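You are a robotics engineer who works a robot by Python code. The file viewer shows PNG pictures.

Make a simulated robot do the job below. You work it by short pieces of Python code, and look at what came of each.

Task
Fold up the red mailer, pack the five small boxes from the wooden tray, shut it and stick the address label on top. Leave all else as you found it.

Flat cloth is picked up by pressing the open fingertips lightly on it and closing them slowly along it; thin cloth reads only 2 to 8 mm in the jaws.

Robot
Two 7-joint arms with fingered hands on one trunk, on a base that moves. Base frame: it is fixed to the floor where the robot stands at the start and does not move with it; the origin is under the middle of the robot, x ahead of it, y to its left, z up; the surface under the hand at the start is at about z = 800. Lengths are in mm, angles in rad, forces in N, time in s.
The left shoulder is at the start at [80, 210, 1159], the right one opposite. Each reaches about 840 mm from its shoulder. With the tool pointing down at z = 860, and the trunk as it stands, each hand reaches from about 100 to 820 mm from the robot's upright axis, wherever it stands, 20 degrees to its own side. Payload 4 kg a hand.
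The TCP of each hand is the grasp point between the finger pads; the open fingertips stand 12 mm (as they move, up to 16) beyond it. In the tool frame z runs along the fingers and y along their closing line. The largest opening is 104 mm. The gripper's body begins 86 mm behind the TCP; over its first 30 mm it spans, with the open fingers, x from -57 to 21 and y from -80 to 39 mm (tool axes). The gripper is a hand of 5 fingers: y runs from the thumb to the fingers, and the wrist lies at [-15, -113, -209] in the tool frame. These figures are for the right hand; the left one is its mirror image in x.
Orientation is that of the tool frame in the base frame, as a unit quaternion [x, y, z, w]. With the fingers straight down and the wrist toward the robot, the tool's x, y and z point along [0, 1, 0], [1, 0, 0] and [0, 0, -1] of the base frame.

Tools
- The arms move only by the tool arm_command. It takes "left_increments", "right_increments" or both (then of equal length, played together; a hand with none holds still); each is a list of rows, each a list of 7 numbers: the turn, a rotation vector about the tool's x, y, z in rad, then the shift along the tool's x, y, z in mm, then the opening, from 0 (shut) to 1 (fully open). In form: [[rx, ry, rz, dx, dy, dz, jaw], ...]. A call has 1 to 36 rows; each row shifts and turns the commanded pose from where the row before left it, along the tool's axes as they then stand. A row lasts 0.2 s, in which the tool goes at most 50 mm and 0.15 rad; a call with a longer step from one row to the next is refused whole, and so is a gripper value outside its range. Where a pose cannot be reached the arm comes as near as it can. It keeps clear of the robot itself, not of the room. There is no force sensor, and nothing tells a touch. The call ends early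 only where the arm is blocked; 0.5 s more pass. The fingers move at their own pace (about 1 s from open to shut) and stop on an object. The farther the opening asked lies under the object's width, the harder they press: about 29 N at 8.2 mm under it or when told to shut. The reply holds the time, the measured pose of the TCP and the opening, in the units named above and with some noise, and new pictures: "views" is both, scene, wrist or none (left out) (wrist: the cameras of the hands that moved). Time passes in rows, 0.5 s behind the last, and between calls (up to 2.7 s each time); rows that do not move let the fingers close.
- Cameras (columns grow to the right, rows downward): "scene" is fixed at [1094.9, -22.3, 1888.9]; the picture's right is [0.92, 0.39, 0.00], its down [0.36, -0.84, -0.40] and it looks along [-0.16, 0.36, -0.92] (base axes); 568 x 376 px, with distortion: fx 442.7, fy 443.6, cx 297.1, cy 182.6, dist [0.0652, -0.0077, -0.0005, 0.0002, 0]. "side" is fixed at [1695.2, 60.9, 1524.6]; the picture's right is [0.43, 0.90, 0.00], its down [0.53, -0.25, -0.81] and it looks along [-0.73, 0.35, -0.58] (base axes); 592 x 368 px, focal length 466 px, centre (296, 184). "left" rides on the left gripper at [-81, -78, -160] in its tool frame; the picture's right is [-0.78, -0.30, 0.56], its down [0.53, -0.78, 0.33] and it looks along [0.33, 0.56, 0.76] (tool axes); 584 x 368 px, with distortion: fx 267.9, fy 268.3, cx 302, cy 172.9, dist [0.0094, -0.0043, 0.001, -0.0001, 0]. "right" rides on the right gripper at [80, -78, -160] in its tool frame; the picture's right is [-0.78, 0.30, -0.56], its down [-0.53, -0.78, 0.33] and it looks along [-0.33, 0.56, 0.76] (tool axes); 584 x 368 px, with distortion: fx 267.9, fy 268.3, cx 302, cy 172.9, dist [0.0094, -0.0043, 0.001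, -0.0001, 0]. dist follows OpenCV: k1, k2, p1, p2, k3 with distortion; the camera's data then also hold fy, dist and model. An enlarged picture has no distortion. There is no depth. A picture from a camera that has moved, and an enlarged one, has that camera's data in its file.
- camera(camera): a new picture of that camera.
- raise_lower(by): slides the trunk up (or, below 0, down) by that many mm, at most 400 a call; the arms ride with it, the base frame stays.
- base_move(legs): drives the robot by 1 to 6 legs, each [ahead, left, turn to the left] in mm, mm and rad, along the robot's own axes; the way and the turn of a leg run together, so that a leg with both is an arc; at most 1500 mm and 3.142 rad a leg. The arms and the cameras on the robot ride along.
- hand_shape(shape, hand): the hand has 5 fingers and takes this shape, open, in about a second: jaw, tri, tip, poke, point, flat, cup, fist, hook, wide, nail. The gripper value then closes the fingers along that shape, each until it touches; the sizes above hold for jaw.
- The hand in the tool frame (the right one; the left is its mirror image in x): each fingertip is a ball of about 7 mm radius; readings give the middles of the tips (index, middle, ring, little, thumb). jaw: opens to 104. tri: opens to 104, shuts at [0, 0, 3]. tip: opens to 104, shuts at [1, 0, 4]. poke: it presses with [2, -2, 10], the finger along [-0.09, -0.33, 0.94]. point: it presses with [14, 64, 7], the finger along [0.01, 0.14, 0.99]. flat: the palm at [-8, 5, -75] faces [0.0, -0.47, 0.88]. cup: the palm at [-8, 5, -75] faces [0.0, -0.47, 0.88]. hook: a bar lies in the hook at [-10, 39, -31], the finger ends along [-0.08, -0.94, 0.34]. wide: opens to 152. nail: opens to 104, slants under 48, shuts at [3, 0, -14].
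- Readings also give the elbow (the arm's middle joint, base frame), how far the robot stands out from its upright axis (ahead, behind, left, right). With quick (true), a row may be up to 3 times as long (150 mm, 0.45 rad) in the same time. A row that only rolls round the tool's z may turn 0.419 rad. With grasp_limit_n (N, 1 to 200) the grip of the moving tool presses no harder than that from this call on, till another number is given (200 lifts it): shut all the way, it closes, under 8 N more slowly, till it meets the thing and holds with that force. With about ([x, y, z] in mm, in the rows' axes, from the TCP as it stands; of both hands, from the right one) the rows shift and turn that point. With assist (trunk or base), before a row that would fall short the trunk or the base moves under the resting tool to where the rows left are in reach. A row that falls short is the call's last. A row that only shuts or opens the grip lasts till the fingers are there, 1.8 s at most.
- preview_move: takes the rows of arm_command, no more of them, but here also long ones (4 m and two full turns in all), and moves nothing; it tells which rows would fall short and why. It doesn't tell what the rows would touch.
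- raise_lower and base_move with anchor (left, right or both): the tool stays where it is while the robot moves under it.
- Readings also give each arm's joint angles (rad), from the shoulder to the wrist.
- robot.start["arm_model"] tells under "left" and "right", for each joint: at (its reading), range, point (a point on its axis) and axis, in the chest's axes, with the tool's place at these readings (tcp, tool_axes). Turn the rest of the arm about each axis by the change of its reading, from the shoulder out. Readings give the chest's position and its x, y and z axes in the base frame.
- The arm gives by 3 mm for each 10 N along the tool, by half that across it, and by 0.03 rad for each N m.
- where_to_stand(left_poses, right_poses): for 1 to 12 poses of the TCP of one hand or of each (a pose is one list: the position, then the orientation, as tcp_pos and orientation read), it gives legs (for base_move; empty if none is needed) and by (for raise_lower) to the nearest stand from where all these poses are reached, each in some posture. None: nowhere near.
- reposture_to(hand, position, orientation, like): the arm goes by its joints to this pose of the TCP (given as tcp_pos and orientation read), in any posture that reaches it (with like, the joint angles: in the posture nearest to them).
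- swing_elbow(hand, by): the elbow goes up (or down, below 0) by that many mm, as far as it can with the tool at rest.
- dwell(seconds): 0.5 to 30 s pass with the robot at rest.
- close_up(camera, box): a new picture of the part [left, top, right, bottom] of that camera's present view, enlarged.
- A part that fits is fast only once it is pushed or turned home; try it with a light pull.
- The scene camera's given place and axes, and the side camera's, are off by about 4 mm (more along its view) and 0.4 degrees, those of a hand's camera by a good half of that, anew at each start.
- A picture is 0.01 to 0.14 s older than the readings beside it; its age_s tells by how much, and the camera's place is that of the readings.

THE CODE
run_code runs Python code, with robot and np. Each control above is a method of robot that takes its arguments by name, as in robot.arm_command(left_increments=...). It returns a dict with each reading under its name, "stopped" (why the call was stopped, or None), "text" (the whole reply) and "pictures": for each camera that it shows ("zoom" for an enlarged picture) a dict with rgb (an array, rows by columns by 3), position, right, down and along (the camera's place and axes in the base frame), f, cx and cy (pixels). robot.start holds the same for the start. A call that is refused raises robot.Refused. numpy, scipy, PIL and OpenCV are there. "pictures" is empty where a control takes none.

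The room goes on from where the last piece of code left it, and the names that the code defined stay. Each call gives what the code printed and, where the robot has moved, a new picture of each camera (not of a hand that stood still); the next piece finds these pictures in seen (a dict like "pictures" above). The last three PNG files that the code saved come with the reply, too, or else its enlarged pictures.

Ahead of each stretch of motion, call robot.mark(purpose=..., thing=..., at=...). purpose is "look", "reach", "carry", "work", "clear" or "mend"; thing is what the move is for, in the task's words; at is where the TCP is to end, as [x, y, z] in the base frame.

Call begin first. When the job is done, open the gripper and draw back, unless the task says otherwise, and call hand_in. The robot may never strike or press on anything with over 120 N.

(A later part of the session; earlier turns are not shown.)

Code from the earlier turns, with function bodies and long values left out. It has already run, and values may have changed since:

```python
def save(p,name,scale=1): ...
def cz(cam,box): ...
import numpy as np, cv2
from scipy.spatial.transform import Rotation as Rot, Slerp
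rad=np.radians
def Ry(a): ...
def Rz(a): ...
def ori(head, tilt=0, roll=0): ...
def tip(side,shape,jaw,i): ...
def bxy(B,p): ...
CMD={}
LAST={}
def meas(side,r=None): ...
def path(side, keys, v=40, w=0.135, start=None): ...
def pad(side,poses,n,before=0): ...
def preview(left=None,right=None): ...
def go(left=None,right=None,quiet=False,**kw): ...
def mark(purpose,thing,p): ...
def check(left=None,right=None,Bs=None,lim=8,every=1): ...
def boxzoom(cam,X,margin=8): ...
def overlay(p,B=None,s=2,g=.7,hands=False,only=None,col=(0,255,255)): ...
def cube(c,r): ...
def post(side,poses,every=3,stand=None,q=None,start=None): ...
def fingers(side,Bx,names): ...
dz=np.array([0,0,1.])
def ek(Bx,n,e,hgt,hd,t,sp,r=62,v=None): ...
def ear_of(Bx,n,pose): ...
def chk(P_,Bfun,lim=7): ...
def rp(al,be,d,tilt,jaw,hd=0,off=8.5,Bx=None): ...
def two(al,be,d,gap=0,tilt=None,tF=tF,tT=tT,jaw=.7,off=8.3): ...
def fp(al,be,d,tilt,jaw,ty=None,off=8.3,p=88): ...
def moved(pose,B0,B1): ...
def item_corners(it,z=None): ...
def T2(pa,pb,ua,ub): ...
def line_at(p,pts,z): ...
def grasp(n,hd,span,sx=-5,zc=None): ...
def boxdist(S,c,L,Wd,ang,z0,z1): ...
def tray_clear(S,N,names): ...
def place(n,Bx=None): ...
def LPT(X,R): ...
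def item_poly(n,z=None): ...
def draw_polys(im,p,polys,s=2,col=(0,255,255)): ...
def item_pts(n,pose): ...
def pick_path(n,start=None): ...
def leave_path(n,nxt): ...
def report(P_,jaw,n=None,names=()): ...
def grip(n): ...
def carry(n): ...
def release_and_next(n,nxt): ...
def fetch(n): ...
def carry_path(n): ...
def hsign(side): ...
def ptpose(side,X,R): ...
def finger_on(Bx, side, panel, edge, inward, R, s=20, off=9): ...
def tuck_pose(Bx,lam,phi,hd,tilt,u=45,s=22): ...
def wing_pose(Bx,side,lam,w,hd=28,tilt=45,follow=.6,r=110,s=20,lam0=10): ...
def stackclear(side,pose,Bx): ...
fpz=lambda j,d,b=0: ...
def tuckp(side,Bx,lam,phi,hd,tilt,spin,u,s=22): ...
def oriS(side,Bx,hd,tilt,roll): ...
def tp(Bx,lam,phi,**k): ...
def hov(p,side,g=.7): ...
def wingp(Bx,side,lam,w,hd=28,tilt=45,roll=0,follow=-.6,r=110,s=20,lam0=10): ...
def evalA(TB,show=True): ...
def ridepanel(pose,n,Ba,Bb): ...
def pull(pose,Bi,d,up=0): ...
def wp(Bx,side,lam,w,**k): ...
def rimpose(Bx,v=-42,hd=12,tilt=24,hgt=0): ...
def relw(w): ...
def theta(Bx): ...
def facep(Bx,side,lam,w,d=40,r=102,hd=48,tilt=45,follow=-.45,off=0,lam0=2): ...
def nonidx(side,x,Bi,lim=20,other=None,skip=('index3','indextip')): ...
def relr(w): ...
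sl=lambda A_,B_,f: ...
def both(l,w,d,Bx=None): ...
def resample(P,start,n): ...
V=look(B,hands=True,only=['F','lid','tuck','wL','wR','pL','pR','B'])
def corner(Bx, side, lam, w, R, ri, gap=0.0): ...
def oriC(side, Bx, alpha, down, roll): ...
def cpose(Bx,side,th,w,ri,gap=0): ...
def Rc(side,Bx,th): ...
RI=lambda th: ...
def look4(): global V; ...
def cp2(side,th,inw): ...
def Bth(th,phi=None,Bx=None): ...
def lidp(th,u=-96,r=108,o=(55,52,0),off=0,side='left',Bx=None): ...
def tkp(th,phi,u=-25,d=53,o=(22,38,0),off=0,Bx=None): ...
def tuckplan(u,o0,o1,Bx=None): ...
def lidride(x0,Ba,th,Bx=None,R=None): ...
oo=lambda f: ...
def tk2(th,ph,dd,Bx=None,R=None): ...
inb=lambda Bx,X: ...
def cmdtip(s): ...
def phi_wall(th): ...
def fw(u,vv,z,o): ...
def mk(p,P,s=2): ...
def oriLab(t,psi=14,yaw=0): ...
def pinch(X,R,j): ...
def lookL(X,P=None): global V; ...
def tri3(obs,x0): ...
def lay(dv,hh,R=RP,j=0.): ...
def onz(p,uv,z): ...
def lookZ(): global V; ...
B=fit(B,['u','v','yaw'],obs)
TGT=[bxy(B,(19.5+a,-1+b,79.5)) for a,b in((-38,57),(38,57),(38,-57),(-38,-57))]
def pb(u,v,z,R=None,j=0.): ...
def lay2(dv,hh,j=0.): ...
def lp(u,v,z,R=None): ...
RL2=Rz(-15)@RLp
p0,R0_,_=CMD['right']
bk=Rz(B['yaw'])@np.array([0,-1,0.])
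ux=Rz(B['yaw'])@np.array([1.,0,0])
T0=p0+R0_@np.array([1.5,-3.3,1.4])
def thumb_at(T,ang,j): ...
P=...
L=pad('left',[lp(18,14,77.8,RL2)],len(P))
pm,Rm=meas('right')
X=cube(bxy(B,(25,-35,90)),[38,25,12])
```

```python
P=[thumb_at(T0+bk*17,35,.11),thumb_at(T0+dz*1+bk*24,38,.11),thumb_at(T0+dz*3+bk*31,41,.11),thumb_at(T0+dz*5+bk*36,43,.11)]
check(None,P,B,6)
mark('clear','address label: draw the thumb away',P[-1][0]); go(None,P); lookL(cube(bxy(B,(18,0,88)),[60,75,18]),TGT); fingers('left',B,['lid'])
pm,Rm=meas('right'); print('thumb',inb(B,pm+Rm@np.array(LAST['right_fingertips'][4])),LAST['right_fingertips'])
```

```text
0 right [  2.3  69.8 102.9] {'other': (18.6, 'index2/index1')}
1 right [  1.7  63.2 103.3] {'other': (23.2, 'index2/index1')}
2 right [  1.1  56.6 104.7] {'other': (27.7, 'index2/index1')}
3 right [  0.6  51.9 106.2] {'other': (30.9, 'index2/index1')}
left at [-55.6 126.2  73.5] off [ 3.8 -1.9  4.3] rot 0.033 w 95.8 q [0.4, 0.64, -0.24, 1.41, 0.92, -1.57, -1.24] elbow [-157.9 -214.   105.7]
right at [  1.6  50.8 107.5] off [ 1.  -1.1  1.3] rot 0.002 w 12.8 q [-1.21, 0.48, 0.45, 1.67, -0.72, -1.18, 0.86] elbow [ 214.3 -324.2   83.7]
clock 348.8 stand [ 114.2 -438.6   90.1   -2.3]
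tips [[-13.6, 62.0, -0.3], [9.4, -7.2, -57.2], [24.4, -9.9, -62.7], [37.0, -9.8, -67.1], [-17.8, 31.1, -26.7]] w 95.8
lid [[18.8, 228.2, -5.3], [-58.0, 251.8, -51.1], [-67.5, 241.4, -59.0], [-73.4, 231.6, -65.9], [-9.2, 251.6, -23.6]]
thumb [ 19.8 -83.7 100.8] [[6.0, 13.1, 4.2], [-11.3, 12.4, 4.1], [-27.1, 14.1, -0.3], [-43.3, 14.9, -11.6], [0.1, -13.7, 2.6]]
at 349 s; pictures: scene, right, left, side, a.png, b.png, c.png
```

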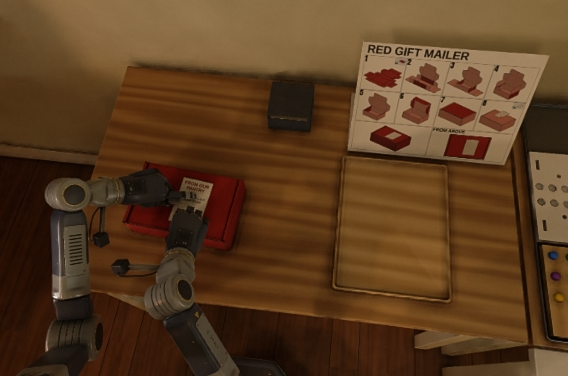

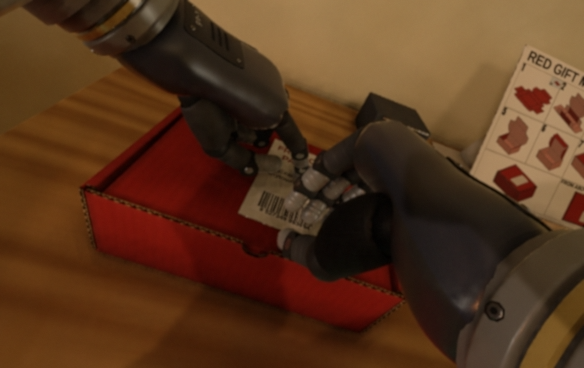

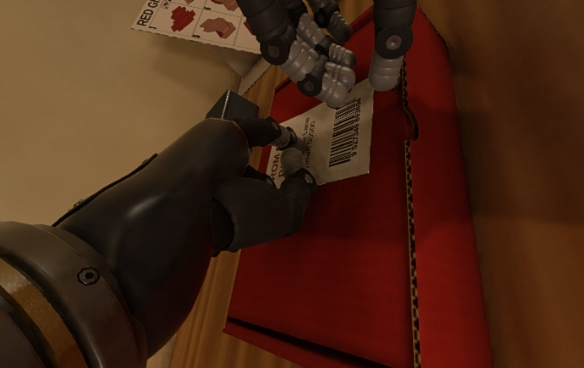

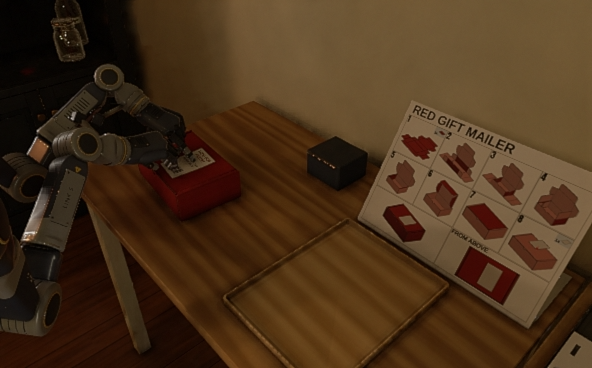

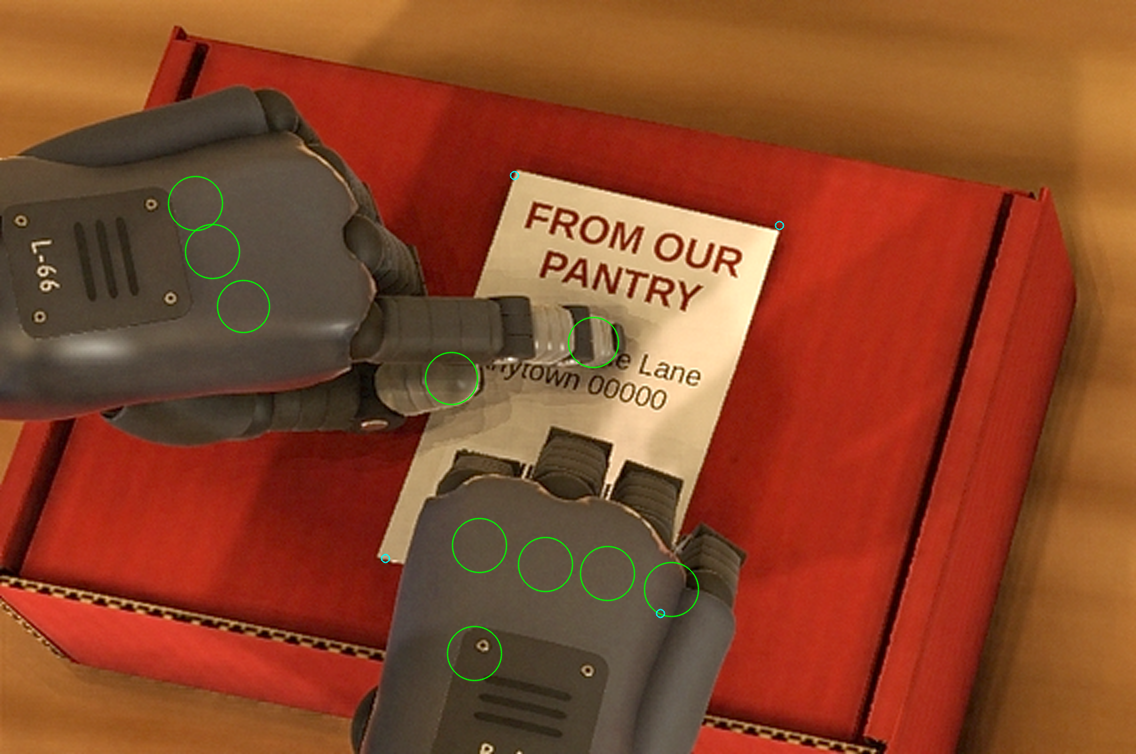

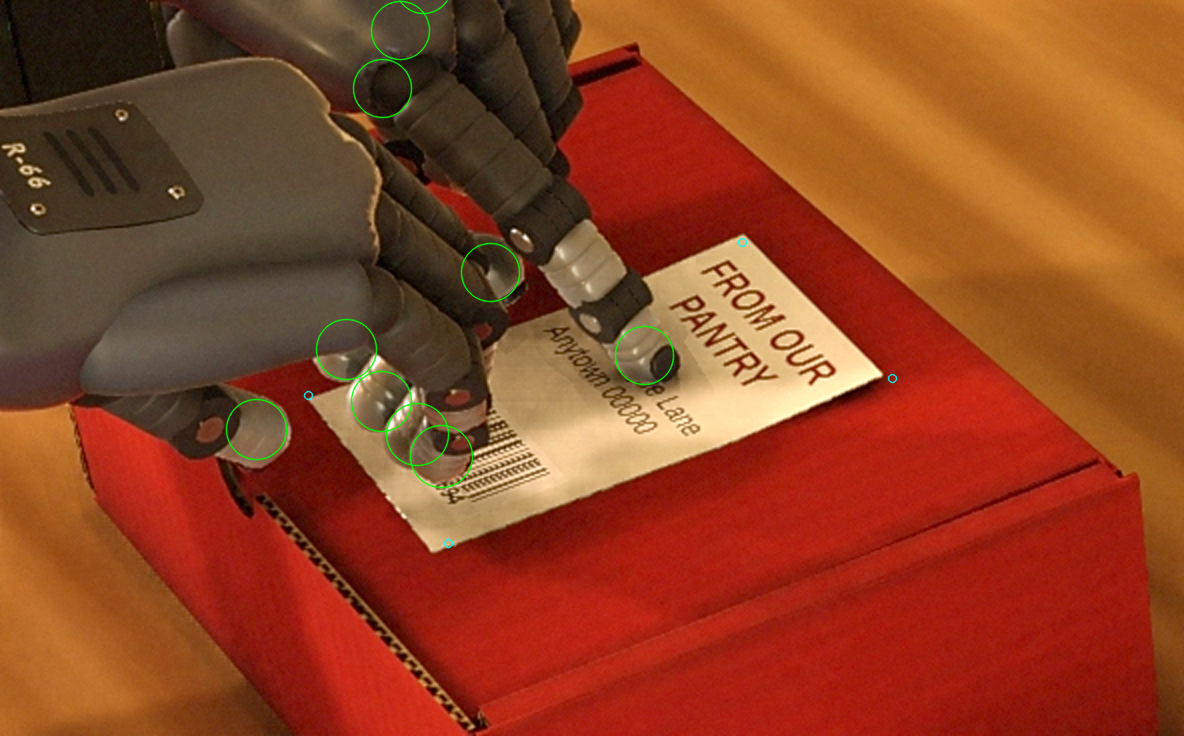

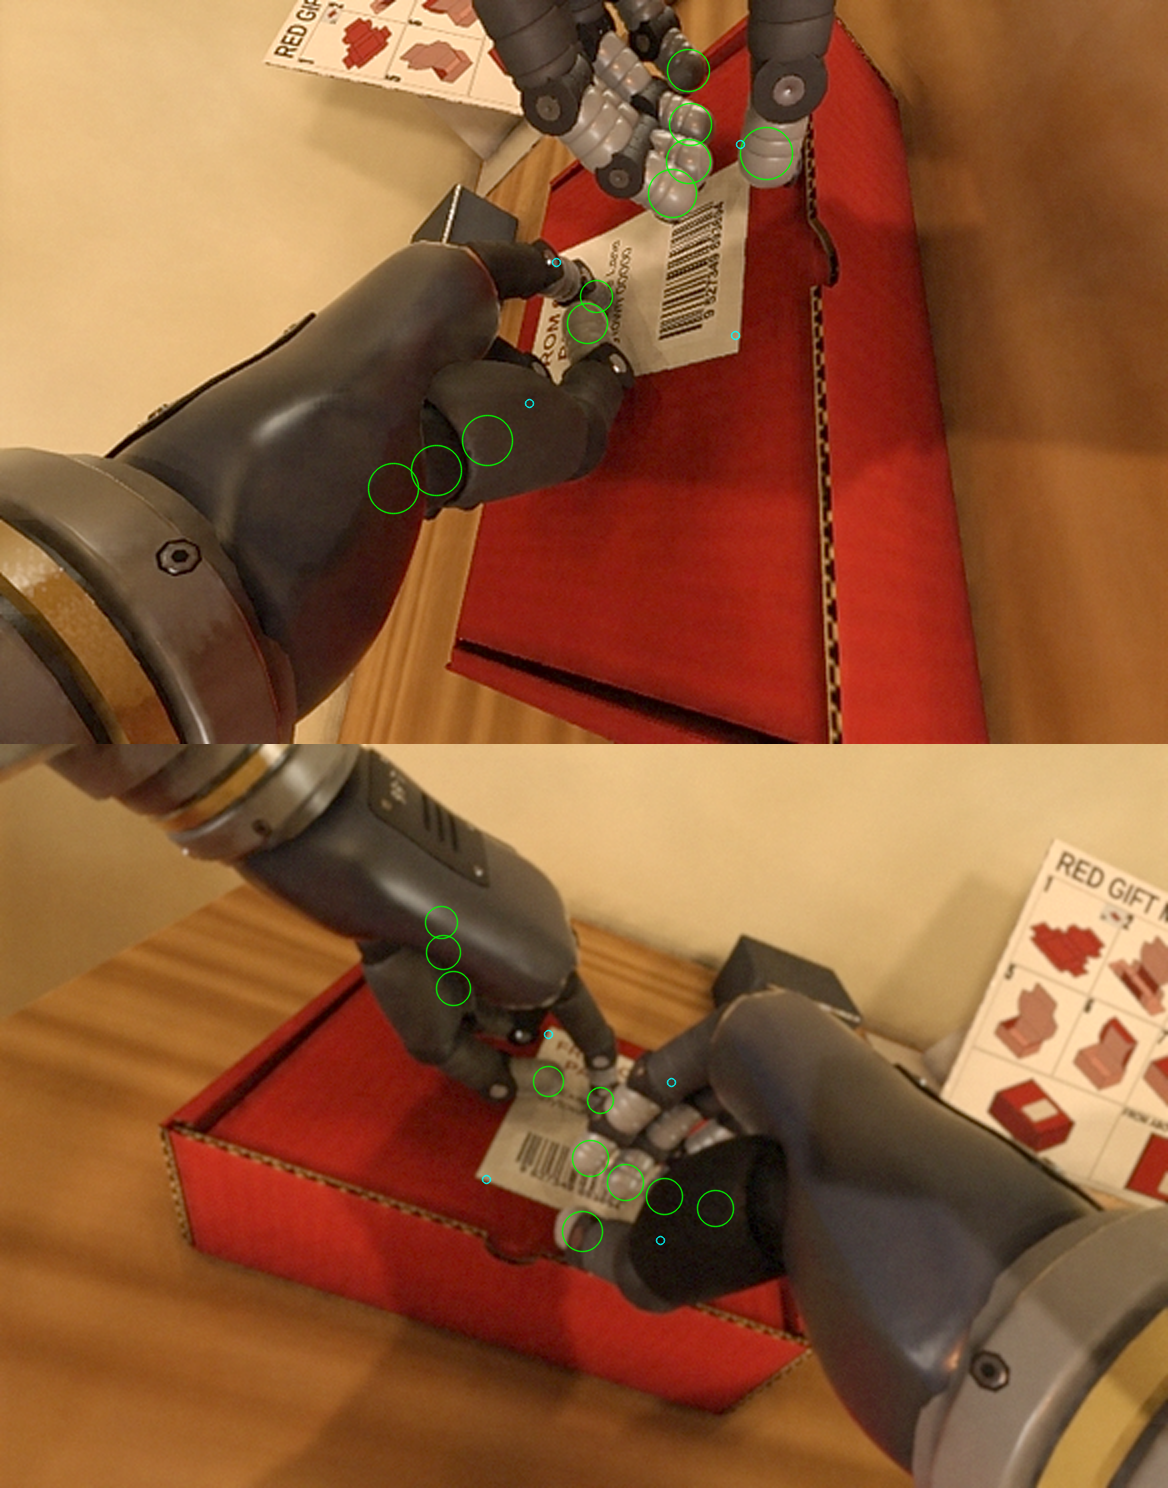

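```python
a_,b_,l_,r_=V['scene'],V['side'],V['left'],V['right']
FL,e1=tri3([(a_,(517,170)),(b_,(744,234))],[0,180,80]); FR,e2=tri3([(a_,(779,232)),(b_,(883,373))],[0,180,80]); NL,e3=tri3([(a_,(377,556)),(l_,(738,351)),(r_,(476,1176-744))],[0,100,80]); NR,e4=tri3([(b_,(433,553)),(l_,(748,160))],[0,100,80])
for n_,X,e in(('FL',FL,e1),('FR',FR,e2),('NL',NL,e3),('NR',NR,e4)): print(n_,inb(B,X),round(e,1))
print('box corners',inb(B,onz(a_,(1048,187),80)),inb(B,onz(a_,(175,26),80)))
print('lid front right',inb(B,tri3([(a_,(862,740)),(b_,(478,706))],[100,40,78])[0]))
print(np.round(Rz(-B['yaw'])@CMD['right'][1],2))
for i in range(5): print(inb(B,pm+Rm@np.array(LAST['right_fingertips'][i])))
X=cube(bxy(B,(30,35,81)),[32,26,4]); save(overlay(boxzoom('side',X,1),None,g=.7),'a.png')
```

```text
FL [-17.   56.3  82.7] 0.1
FR [59.1 52.8 83. ] 0.1
NL [-22.4 -56.8  76.9] 0.7
NR [ 52.3 -59.3  75.4] 0.8
box corners [127.3  81.7  80. ] [-125.6   81.    80. ]
lid front right [119.1 -80.4  80.6]
[[-0.9  0.1 -0.3]
 [-0.1  0.9  0.3]
 [ 0.3  0.3 -0.9]]
[ 15.3 -58.2 109.9]
[ 31.7 -58.1 104.3]
[ 48.1 -57.1 103.8]
[ 67.1 -59.3 109.1]
[ 19.8 -83.7 100.8]
at 349 s; pictures: a.png
```

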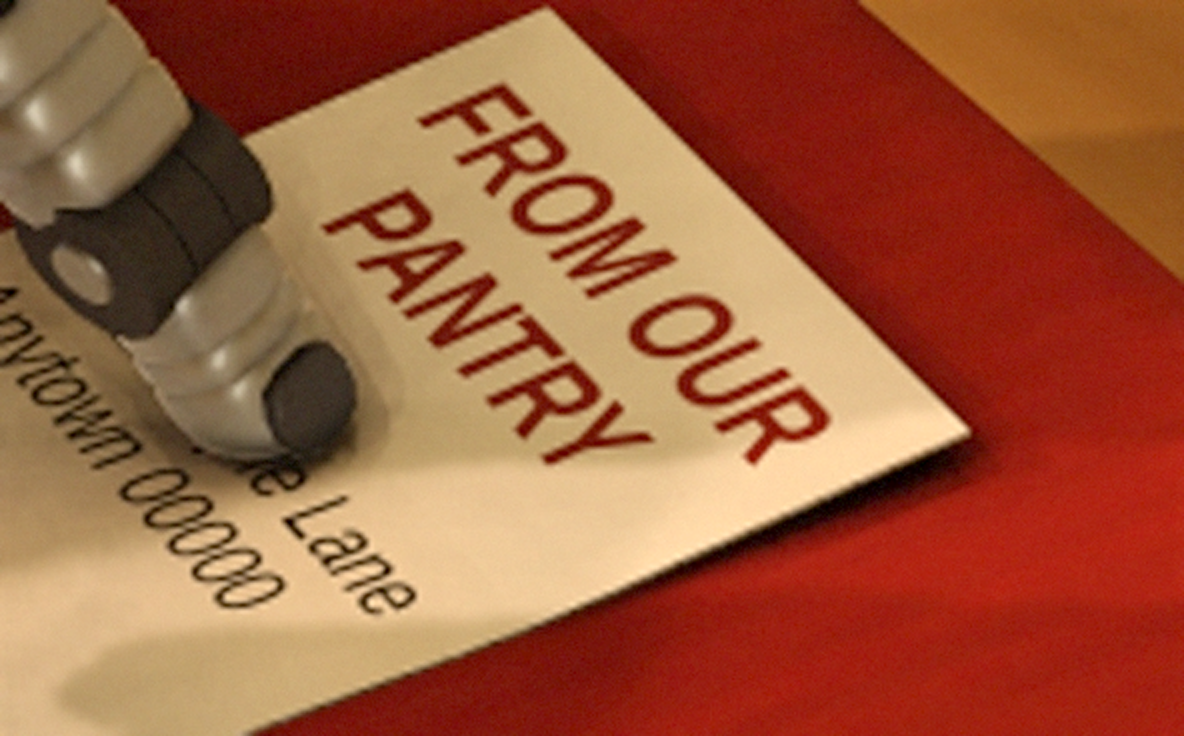

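```python
RS=ori(90+B['yaw'],-3)@Ry(-7)
FT=np.array([[6,9,4.2],[-11,8.5,4.1],[-27,10,0],[-43,11,-12],[0,-10,2.8]])
print(np.round((Rz(-B['yaw'])@RS@FT.T).T,1))
def zl(v): return 79.8-(81-v)*.024
def rp(u,v,dzz,j=.04): return (bxy(B,(u,v,zl(v)+7+dzz))-RS@FT[1],RS,j)
Pa=path('right',[rp(25,-41,12)+(14,),rp(25,-37,3)+(8,),rp(25,-37,-4.5)+(5,)]); Pa=Pa+[Pa[-1]]*2
La=path('left',[lp(19,47,79.8,RL2)],v=5.5); La=[CMD['left']]*len(Pa)+La+[La[-1]]*2
Pb=path('right',[rp(25,-50,-4.5)],v=4.5,start=Pa[-1]); Pb=Pa+[Pa[-1]]*4+Pb
Pb=pad('right',Pb,len(La)); print(len(La),len(Pb))
check(La,Pb,B,1,every=2); preview(La,Pb); post('right',Pb,8)
```

```text
[[ -5.4   8.7  -5.4]
 [ 11.4   8.3  -3.2]
 [ 26.8  10.2   2.8]
 [ 41.2  11.9  16.6]
 [  0.3 -10.1  -2.3]]
19 19
0 left [-59.3 128.   69.2] {'lid': (-8.4, 'indextip'), 'other': (22.7, 'index1/index2')}
0 right [ -1.1  57.3 105.9] {'other': (22.7, 'index2/index1')}
2 left [-59.3 128.   69.2] {'lid': (-8.4, 'indextip'), 'other': (6.0, 'index1/index1')}
2 right [ -3.4  66.5 103.4] {'other': (6.0, 'index1/index1')}
4 left [-59.3 128.   69.2] {'lid': (-8.4, 'indextip'), 'other': (-8.7, 'index1/index1')}
4 right [-4.1 74.  98.9] {'other': (-8.7, 'index1/index1')}
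6 left [-59.3 128.   69.2] {'lid': (-8.4, 'indextip'), 'other': (-14.0, 'index1/index1')}
6 right [-3.8 77.8 86.7] {'lid': (-4.4, 'indextip'), 'other': (-14.0, 'index1/index1')}
8 left [-59.3 128.   69.2] {'lid': (-8.4, 'indextip'), 'other': (-13.6, 'index1/index1')}
8 right [-3.8 77.8 82.6] {'lid': (-8.5, 'indextip'), 'other': (-13.6, 'index1/index1')}
10 left [-58.7 132.7  69.5] {'lid': (-8.4, 'indextip'), 'other': (-11.5, 'index1/index1')}
10 right [-3.8 77.8 82.6] {'lid': (-8.5, 'indextip'), 'other': (-11.5, 'index1/index1')}
12 left [-57.5 142.1  70.1] {'lid': (-7.9, 'indextip'), 'other': (-6.4, 'index1/index1')}
12 right [-3.8 77.8 82.6] {'lid': (-8.5, 'indextip'), 'other': (-6.4, 'index1/index1')}
14 left [-56.4 151.4  70.6] {'lid': (-7.4, 'indextip'), 'other': (-2.6, 'cam/cam')}
14 right [-4.2 73.5 82.5] {'lid': (-8.5, 'indextip'), 'other': (-2.6, 'cam/cam')}
16 left [-55.2 160.8  71.2] {'lid': (-6.9, 'indextip'), 'other': (-2.3, 'cam/cam')}
16 right [-5.  64.8 82.3] {'lid': (-8.3, 'indextip'), 'other': (-2.3, 'cam/cam')}
18 left [-55.2 160.8  71.2] {'lid': (-6.9, 'indextip'), 'other': (-2.3, 'cam/cam')}
18 right [-5.  64.8 82.3] {'lid': (-8.3, 'indextip'), 'other': (-2.3, 'cam/cam')}
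19 rows: every row is in reach
  right 0 [-1.17, 0.58, 0.45, 1.6, -0.72, -1.29, 0.76] elbow [ 184. -310.   97.] wrist [  42. -110.  270.] err 0.0
  right 8 [-1.03, 0.93, 0.44, 1.11, -0.83, -1.55, 0.57] elbow [ 124. -248.  164.] wrist [-24. -23. 298.] err 0.0
  right 16 [-1.06, 0.91, 0.43, 1.15, -0.83, -1.58, 0.57] elbow [ 125. -257.  159.] wrist [-25. -36. 298.] err 0.0
  right 18 [-1.06, 0.91, 0.43, 1.15, -0.83, -1.58, 0.57] elbow [ 125. -257.  159.] wrist [-25. -36. 298.] err 0.0
at 349 s; pictures: scene, side
```

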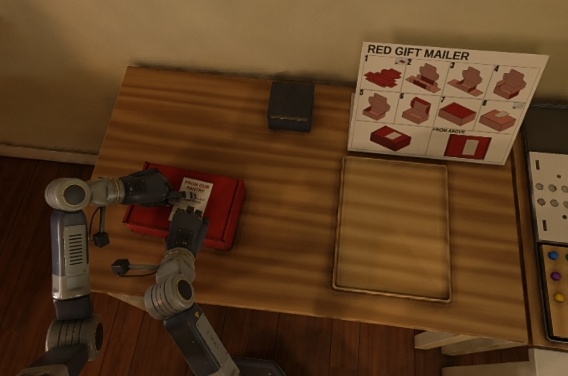

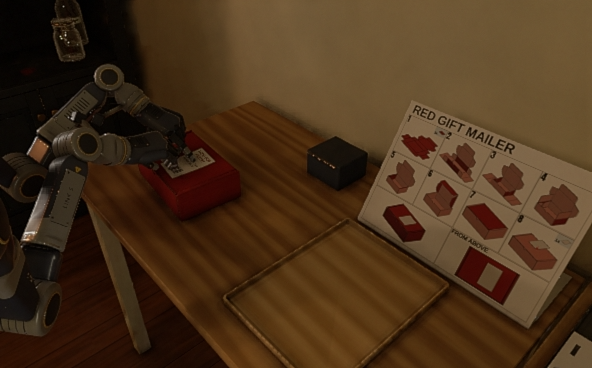

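```python
RS=ori(90+B['yaw']+3,27)@Ry(8.5); JS=.55
def FTj(j): return np.array([tip('right','jaw',j,i) for i in range(5)])
print(np.round((Rz(-B['yaw'])@RS@(FTj(JS)-FTj(JS)[1]).T).T,1))
def rp(u,v,dzz,j=JS,R=None):
    R=RS if R is None else R; return (bxy(B,(u,v,zl(v)+7+dzz))-R@FTj(j)[1],R,j)
Pa=path('right',[rp(28,-52,20,.4,sl(CMD['right'][1],RS,.7))+(14,),rp(25,-44,6)+(10,),rp(25,-42,-4.5)+(5,)]); Pa=Pa+[Pa[-1]]*2
La=path('left',[lp(19,47,79.8,RL2)],v=5.5); La=[CMD['left']]*len(Pa)+La+[La[-1]]*2
Pb=pad('right',Pa,len(La)); print(len(La),len(Pb))
check(None,Pa,B,9); preview(La,Pb); post('right',Pb,8)
```

```text
[[-16.6  -2.3   2.7]
 [  0.    0.    0. ]
 [ 16.9   1.1   1.8]
 [ 34.4  -4.8  13.5]
 [ -7.2 -66.2 -30. ]]
17 17
0 right [ -1.6  43.8 100.2] {'other': (29.5, 'index2/index1')}
1 right [-2.9 43.  92.2] {'other': (27.3, 'index2/index1')}
2 right [-3.8 43.8 82.7] {'lid': (6.7, 'middletip'), 'other': (26.4, 'index2/index1')}
3 right [-4.  44.6 76.1] {'lid': (1.4, 'middletip'), 'other': (26.5, 'index2/index1')}
4 right [-4.  45.4 71.3] {'lid': (-3.4, 'middletip'), 'other': (25.8, 'index3/thumb3')}
5 right [-3.8 46.2 68.2] {'lid': (-6.6, 'middletip'), 'other': (25.0, 'index2/thumbtip')}
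6 right [-3.8 46.2 68.2] {'lid': (-6.6, 'middletip'), 'other': (25.0, 'index2/thumbtip')}
7 right [-3.8 46.2 68.2] {'lid': (-6.6, 'middletip'), 'other': (25.0, 'index2/thumbtip')}
17 rows: every row is in reach
  right 0 [-1.24, 0.44, 0.42, 1.67, -0.81, -1.17, 0.87] elbow [ 217. -331.   78.] wrist [  44. -145.  239.] err 0.0
  right 8 [-1.24, 0.39, 0.39, 1.58, -0.91, -1.09, 0.93] elbow [ 232. -336.   72.] wrist [  34. -150.  199.] err 0.0
  right 16 [-1.24, 0.39, 0.39, 1.58, -0.91, -1.09, 0.93] elbow [ 232. -336.   72.] wrist [  34. -150.  199.] err 0.0
at 349 s; pictures: scene, side
```

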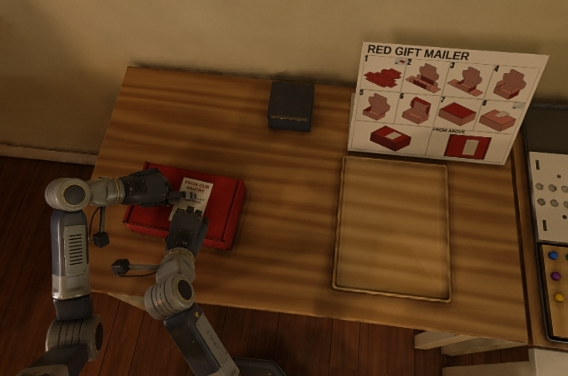

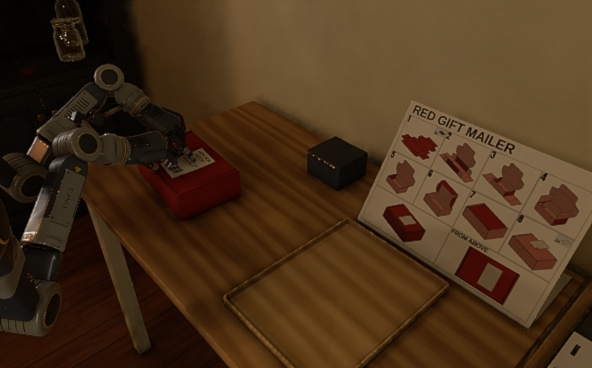

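```python
Pa=path('right',[rp(28,-52,20,.4,sl(CMD['right'][1],RS,.7))+(14,),rp(23,-45,6)+(10,),rp(22,-44,-7)+(5,)]); Pa=Pa+[Pa[-1]]*2
La=path('left',[lp(19,46,79.6,RL2)],v=5.5); La=[CMD['left']]*len(Pa)+La+[La[-1]]*2
Pb=pad('right',Pa,len(La))
mark('work','address label: press both ends down',Pb[-1][0]); go(La,Pb); lookL(cube(bxy(B,(18,0,88)),[60,75,18]),TGT); fingers('left',B,['lid']); fingers('right',B,['lid'])
```

```text
left at [-54.3 157.7  75.3] off [ 1.  -2.1  4.3] rot 0.034 w 95.8 q [0.36, 0.74, -0.24, 1.25, 0.93, -1.52, -1.27] elbow [-162.8 -189.4  122.5]
right at [-5.6 44.9 71.5] off [1.4 0.4 5.9] rot 0.014 w 57.3 q [-1.24, 0.39, 0.37, 1.57, -0.93, -1.08, 0.96] elbow [ 233.9 -340.2   75.4]
clock 352.5 stand [ 114.2 -438.6   90.1   -1.3]
tips [[-13.1, 61.6, -0.6], [9.4, -7.2, -57.2], [24.4, -9.9, -62.7], [37.0, -9.8, -67.1], [-17.8, 31.1, -26.7]] w 95.8
lid [[16.6, 196.7, -7.1], [-59.7, 220.3, -52.6], [-69.2, 209.8, -60.5], [-75.0, 199.9, -67.4], [-10.9, 220.3, -25.1]]
tips [[6.4, 35.0, 4.3], [-10.7, 38.3, 3.5], [-27.2, 36.4, -0.1], [-42.5, 37.6, -11.8], [-0.4, -36.7, 3.5]] w 57.3
lid [[6.2, 285.4, -7.5], [23.0, 280.8, -7.4], [39.9, 282.1, -7.5], [56.9, 284.4, -16.3], [16.3, 348.6, 25.5]]
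at 353 s; pictures: scene, right, left, side, a.png, b.png, c.png
```

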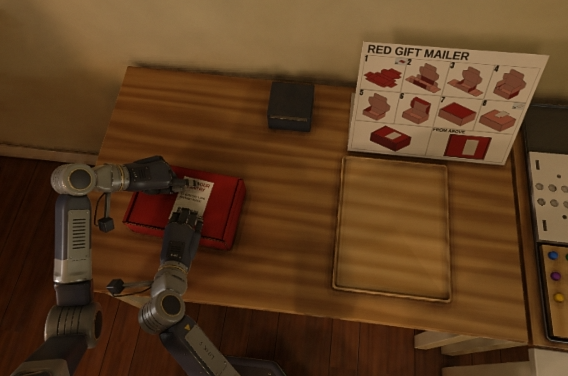

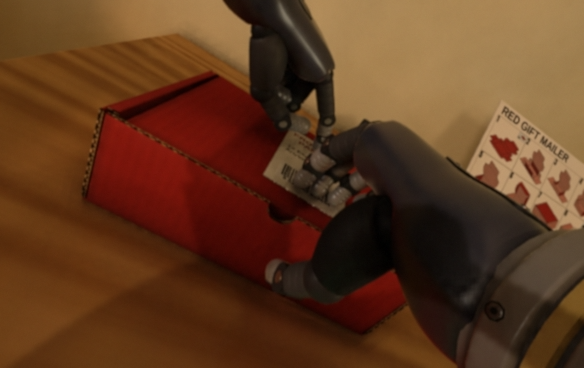

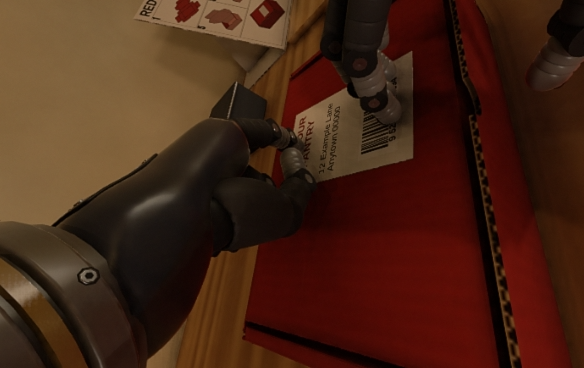

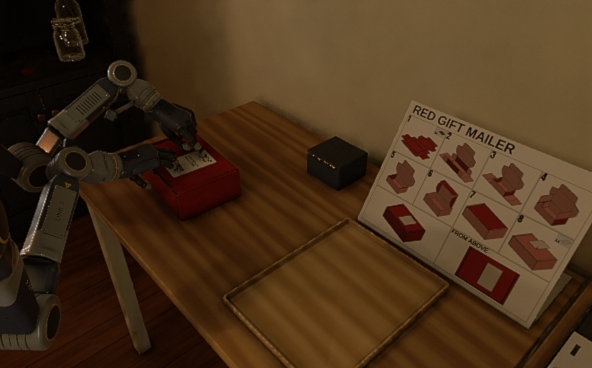

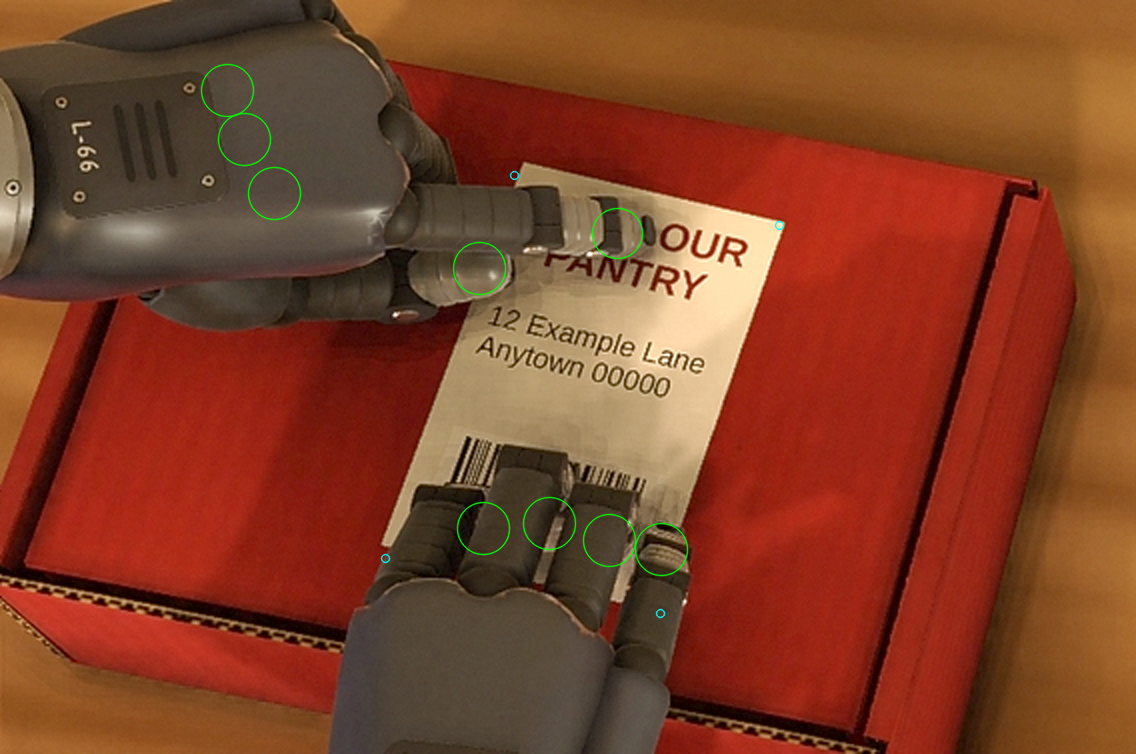

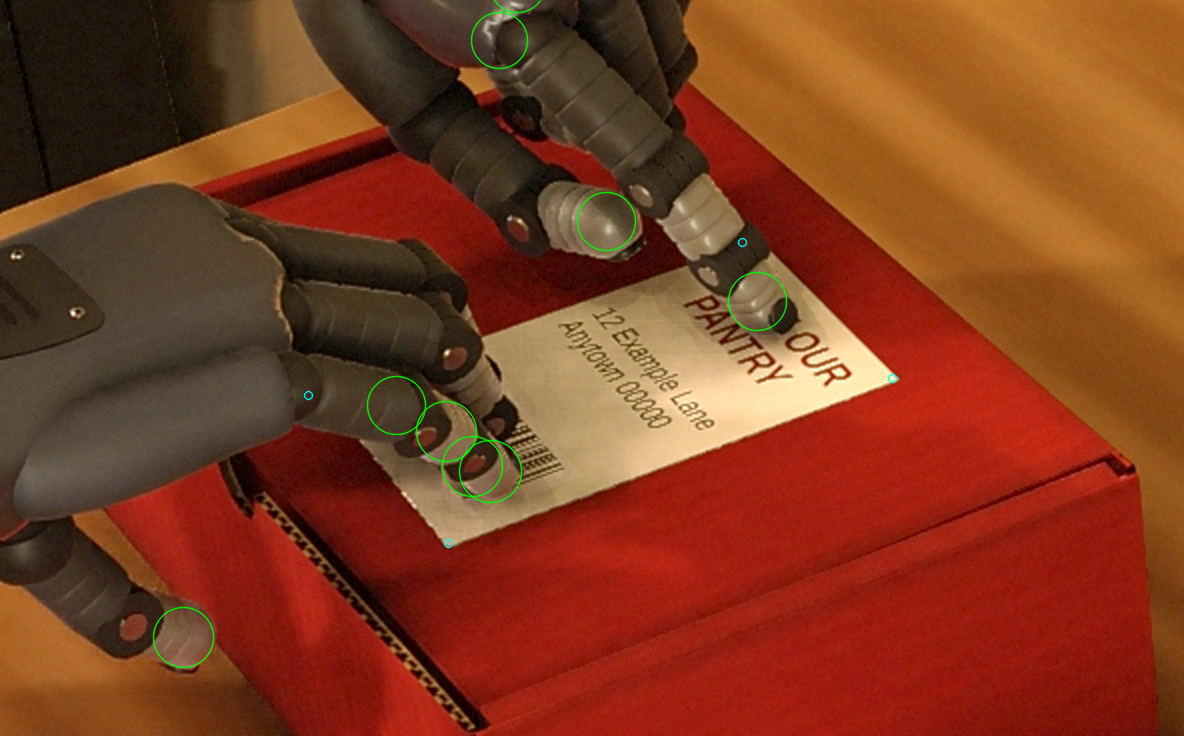

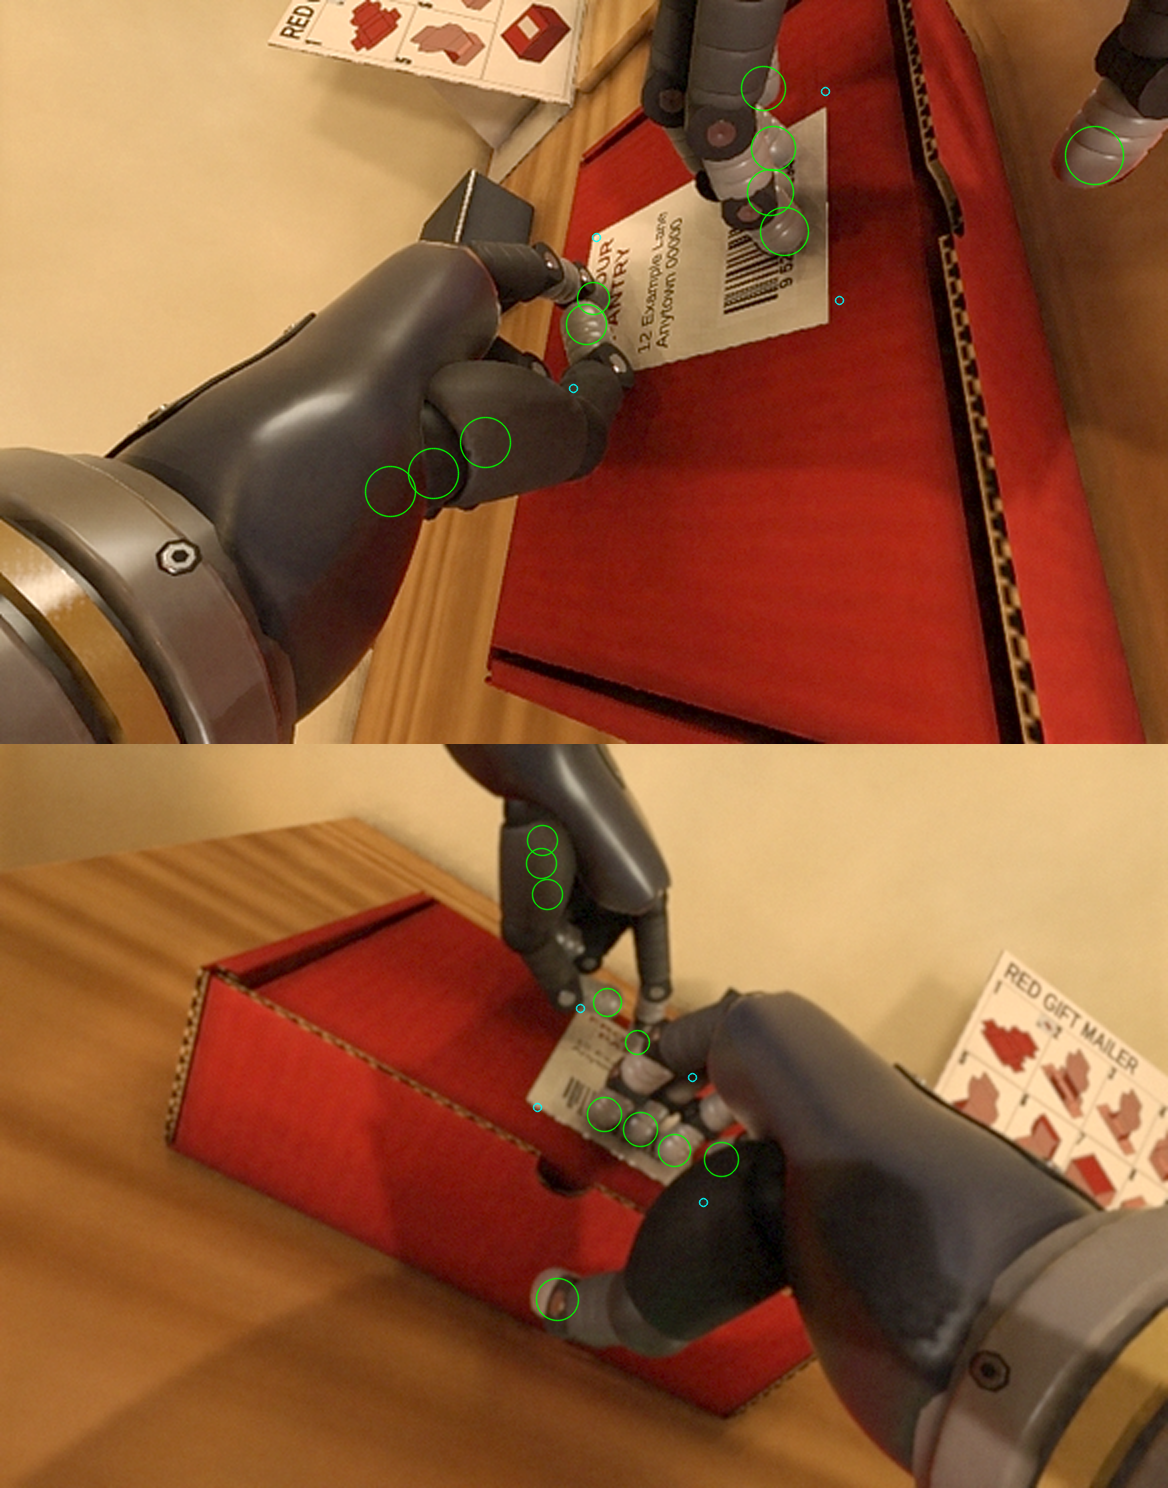

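```python
a_,b_,l_,r_=V['scene'],V['side'],V['left'],V['right']
print('box corners',inb(B,onz(a_,(1048,187),80)))
print('lid back edge',inb(B,onz(a_,(1000,177),80)),inb(B,onz(a_,(500,85),80)),'lid front',inb(B,onz(a_,(30,563),77.5)),inb(B,onz(a_,(850,727),77.5)))
print('label',inb(B,onz(a_,(523,162),79.3)),inb(B,onz(a_,(784,221),79.3)),inb(B,onz(a_,(382,543),77.5)),inb(B,onz(b_,(449,546),77.5)))
X=cube(bxy(B,(100,0,70)),[30,92,14]); save(overlay(boxzoom('side',X,1),None,g=.7),'a.png')
X=cube(bxy(B,(40,0,80)),[24,62,3]); save(overlay(boxzoom('side',X,1),None,g=.7),'b.png')
```

```text
box corners [127.3  81.7  80. ]
lid back edge [113.5  82.   80. ] [-30.5  81.6  80. ] lid front [-111.5  -77.4   77.5] [114.3 -77.6  77.5]
label [-17.4  60.4  79.3] [58.4 57.6 79.3] [-21.5 -53.4  77.5] [ 55.6 -57.2  77.5]
at 353 s; pictures: a.png, b.png
```

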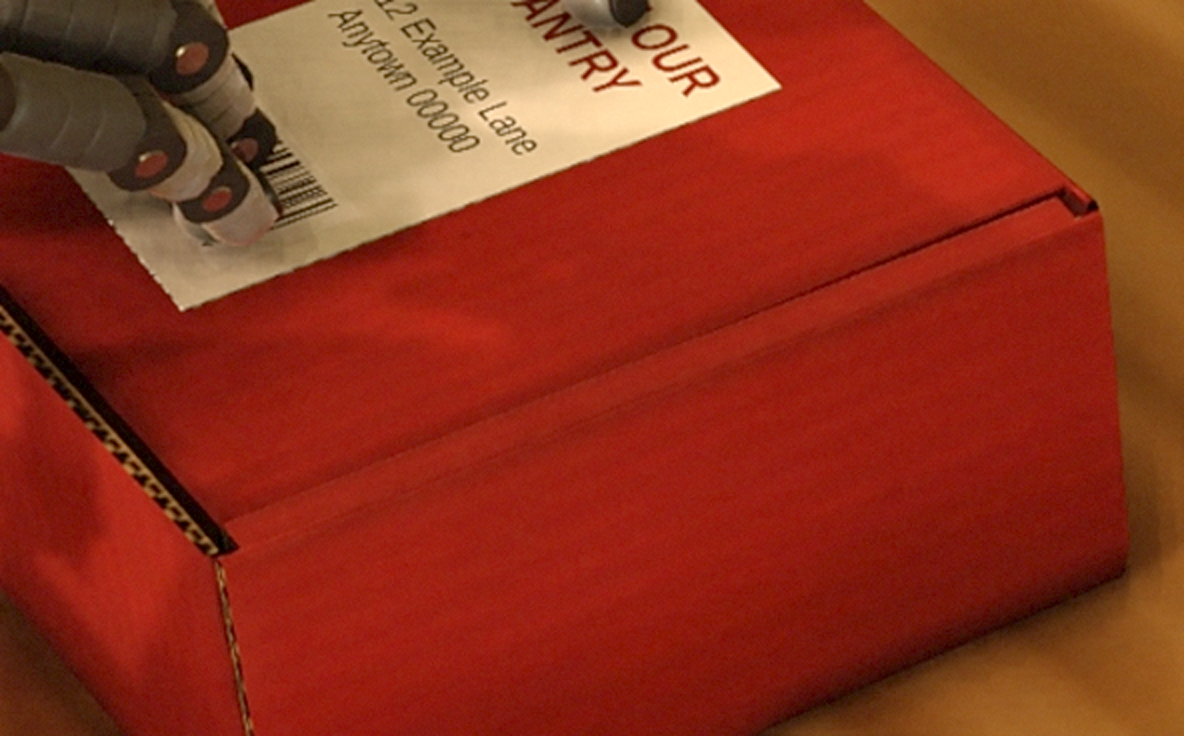

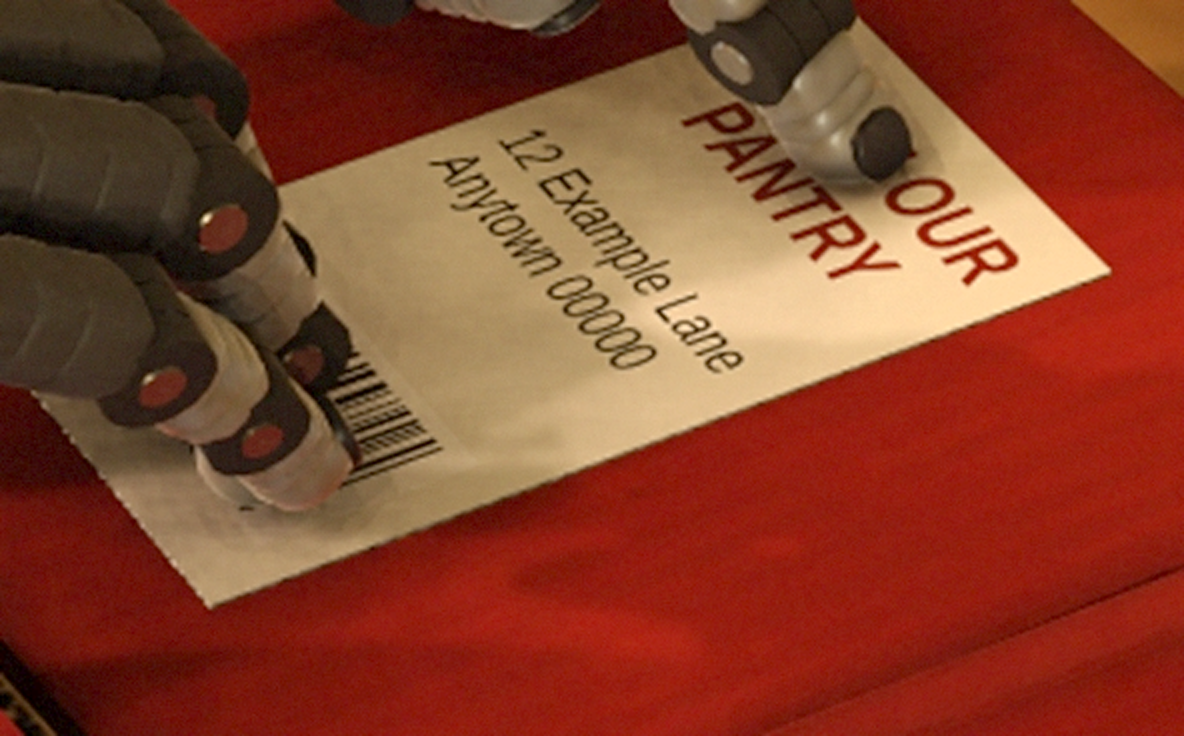

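```python
La=path('left',[lp(19,8,78.6,RL2)],v=5.5); La=La+[La[-1]]
Pb=pad('right',[rp(22,-46,-7),rp(22,-48,-7)],len(La))
mark('work','address label: smooth it toward the front',La[-1][0]); go(La,Pb); lookL(cube(bxy(B,(18,0,88)),[60,75,18]),TGT); fingers('left',B,['lid']); fingers('right',B,['lid'])
```

```text
left at [-56.7 123.4  73.7] off [2.2 1.4 3.7] rot 0.027 w 0.1 q [0.4, 0.62, -0.24, 1.43, 0.91, -1.57, -1.23] elbow [-155.  -217.2  101. ]
right at [-7.5 40.1 73.5] off [-0.2 -0.5  8. ] rot 0.019 w 55.9 q [-1.25, 0.39, 0.37, 1.58, -0.93, -1.09, 0.96] elbow [ 237.5 -336.3   71.7]
clock 354.6 stand [ 114.2 -438.6   90.1   -1.5]
tips [[-14.1, 64.3, -0.5], [9.4, -7.2, -57.2], [24.4, -9.9, -62.7], [37.0, -9.8, -67.1], [-17.8, 31.1, -26.7]] w 0.1
lid [[20.1, 229.9, -5.7], [-58.4, 254.9, -51.4], [-68.0, 244.5, -59.3], [-74.0, 234.8, -66.3], [-9.8, 254.1, -23.7]]
tips [[6.4, 35.0, 4.3], [-11.1, 34.5, 3.8], [-27.2, 36.4, -0.1], [-42.5, 37.6, -11.8], [-0.4, -36.7, 3.5]] w 55.9
lid [[4.7, 290.5, -9.7], [22.0, 289.0, -7.6], [38.4, 287.1, -9.7], [55.5, 289.4, -18.4], [14.9, 353.5, 23.6]]
at 355 s; pictures: scene, right, left, side, a.png, b.png, c.png
```

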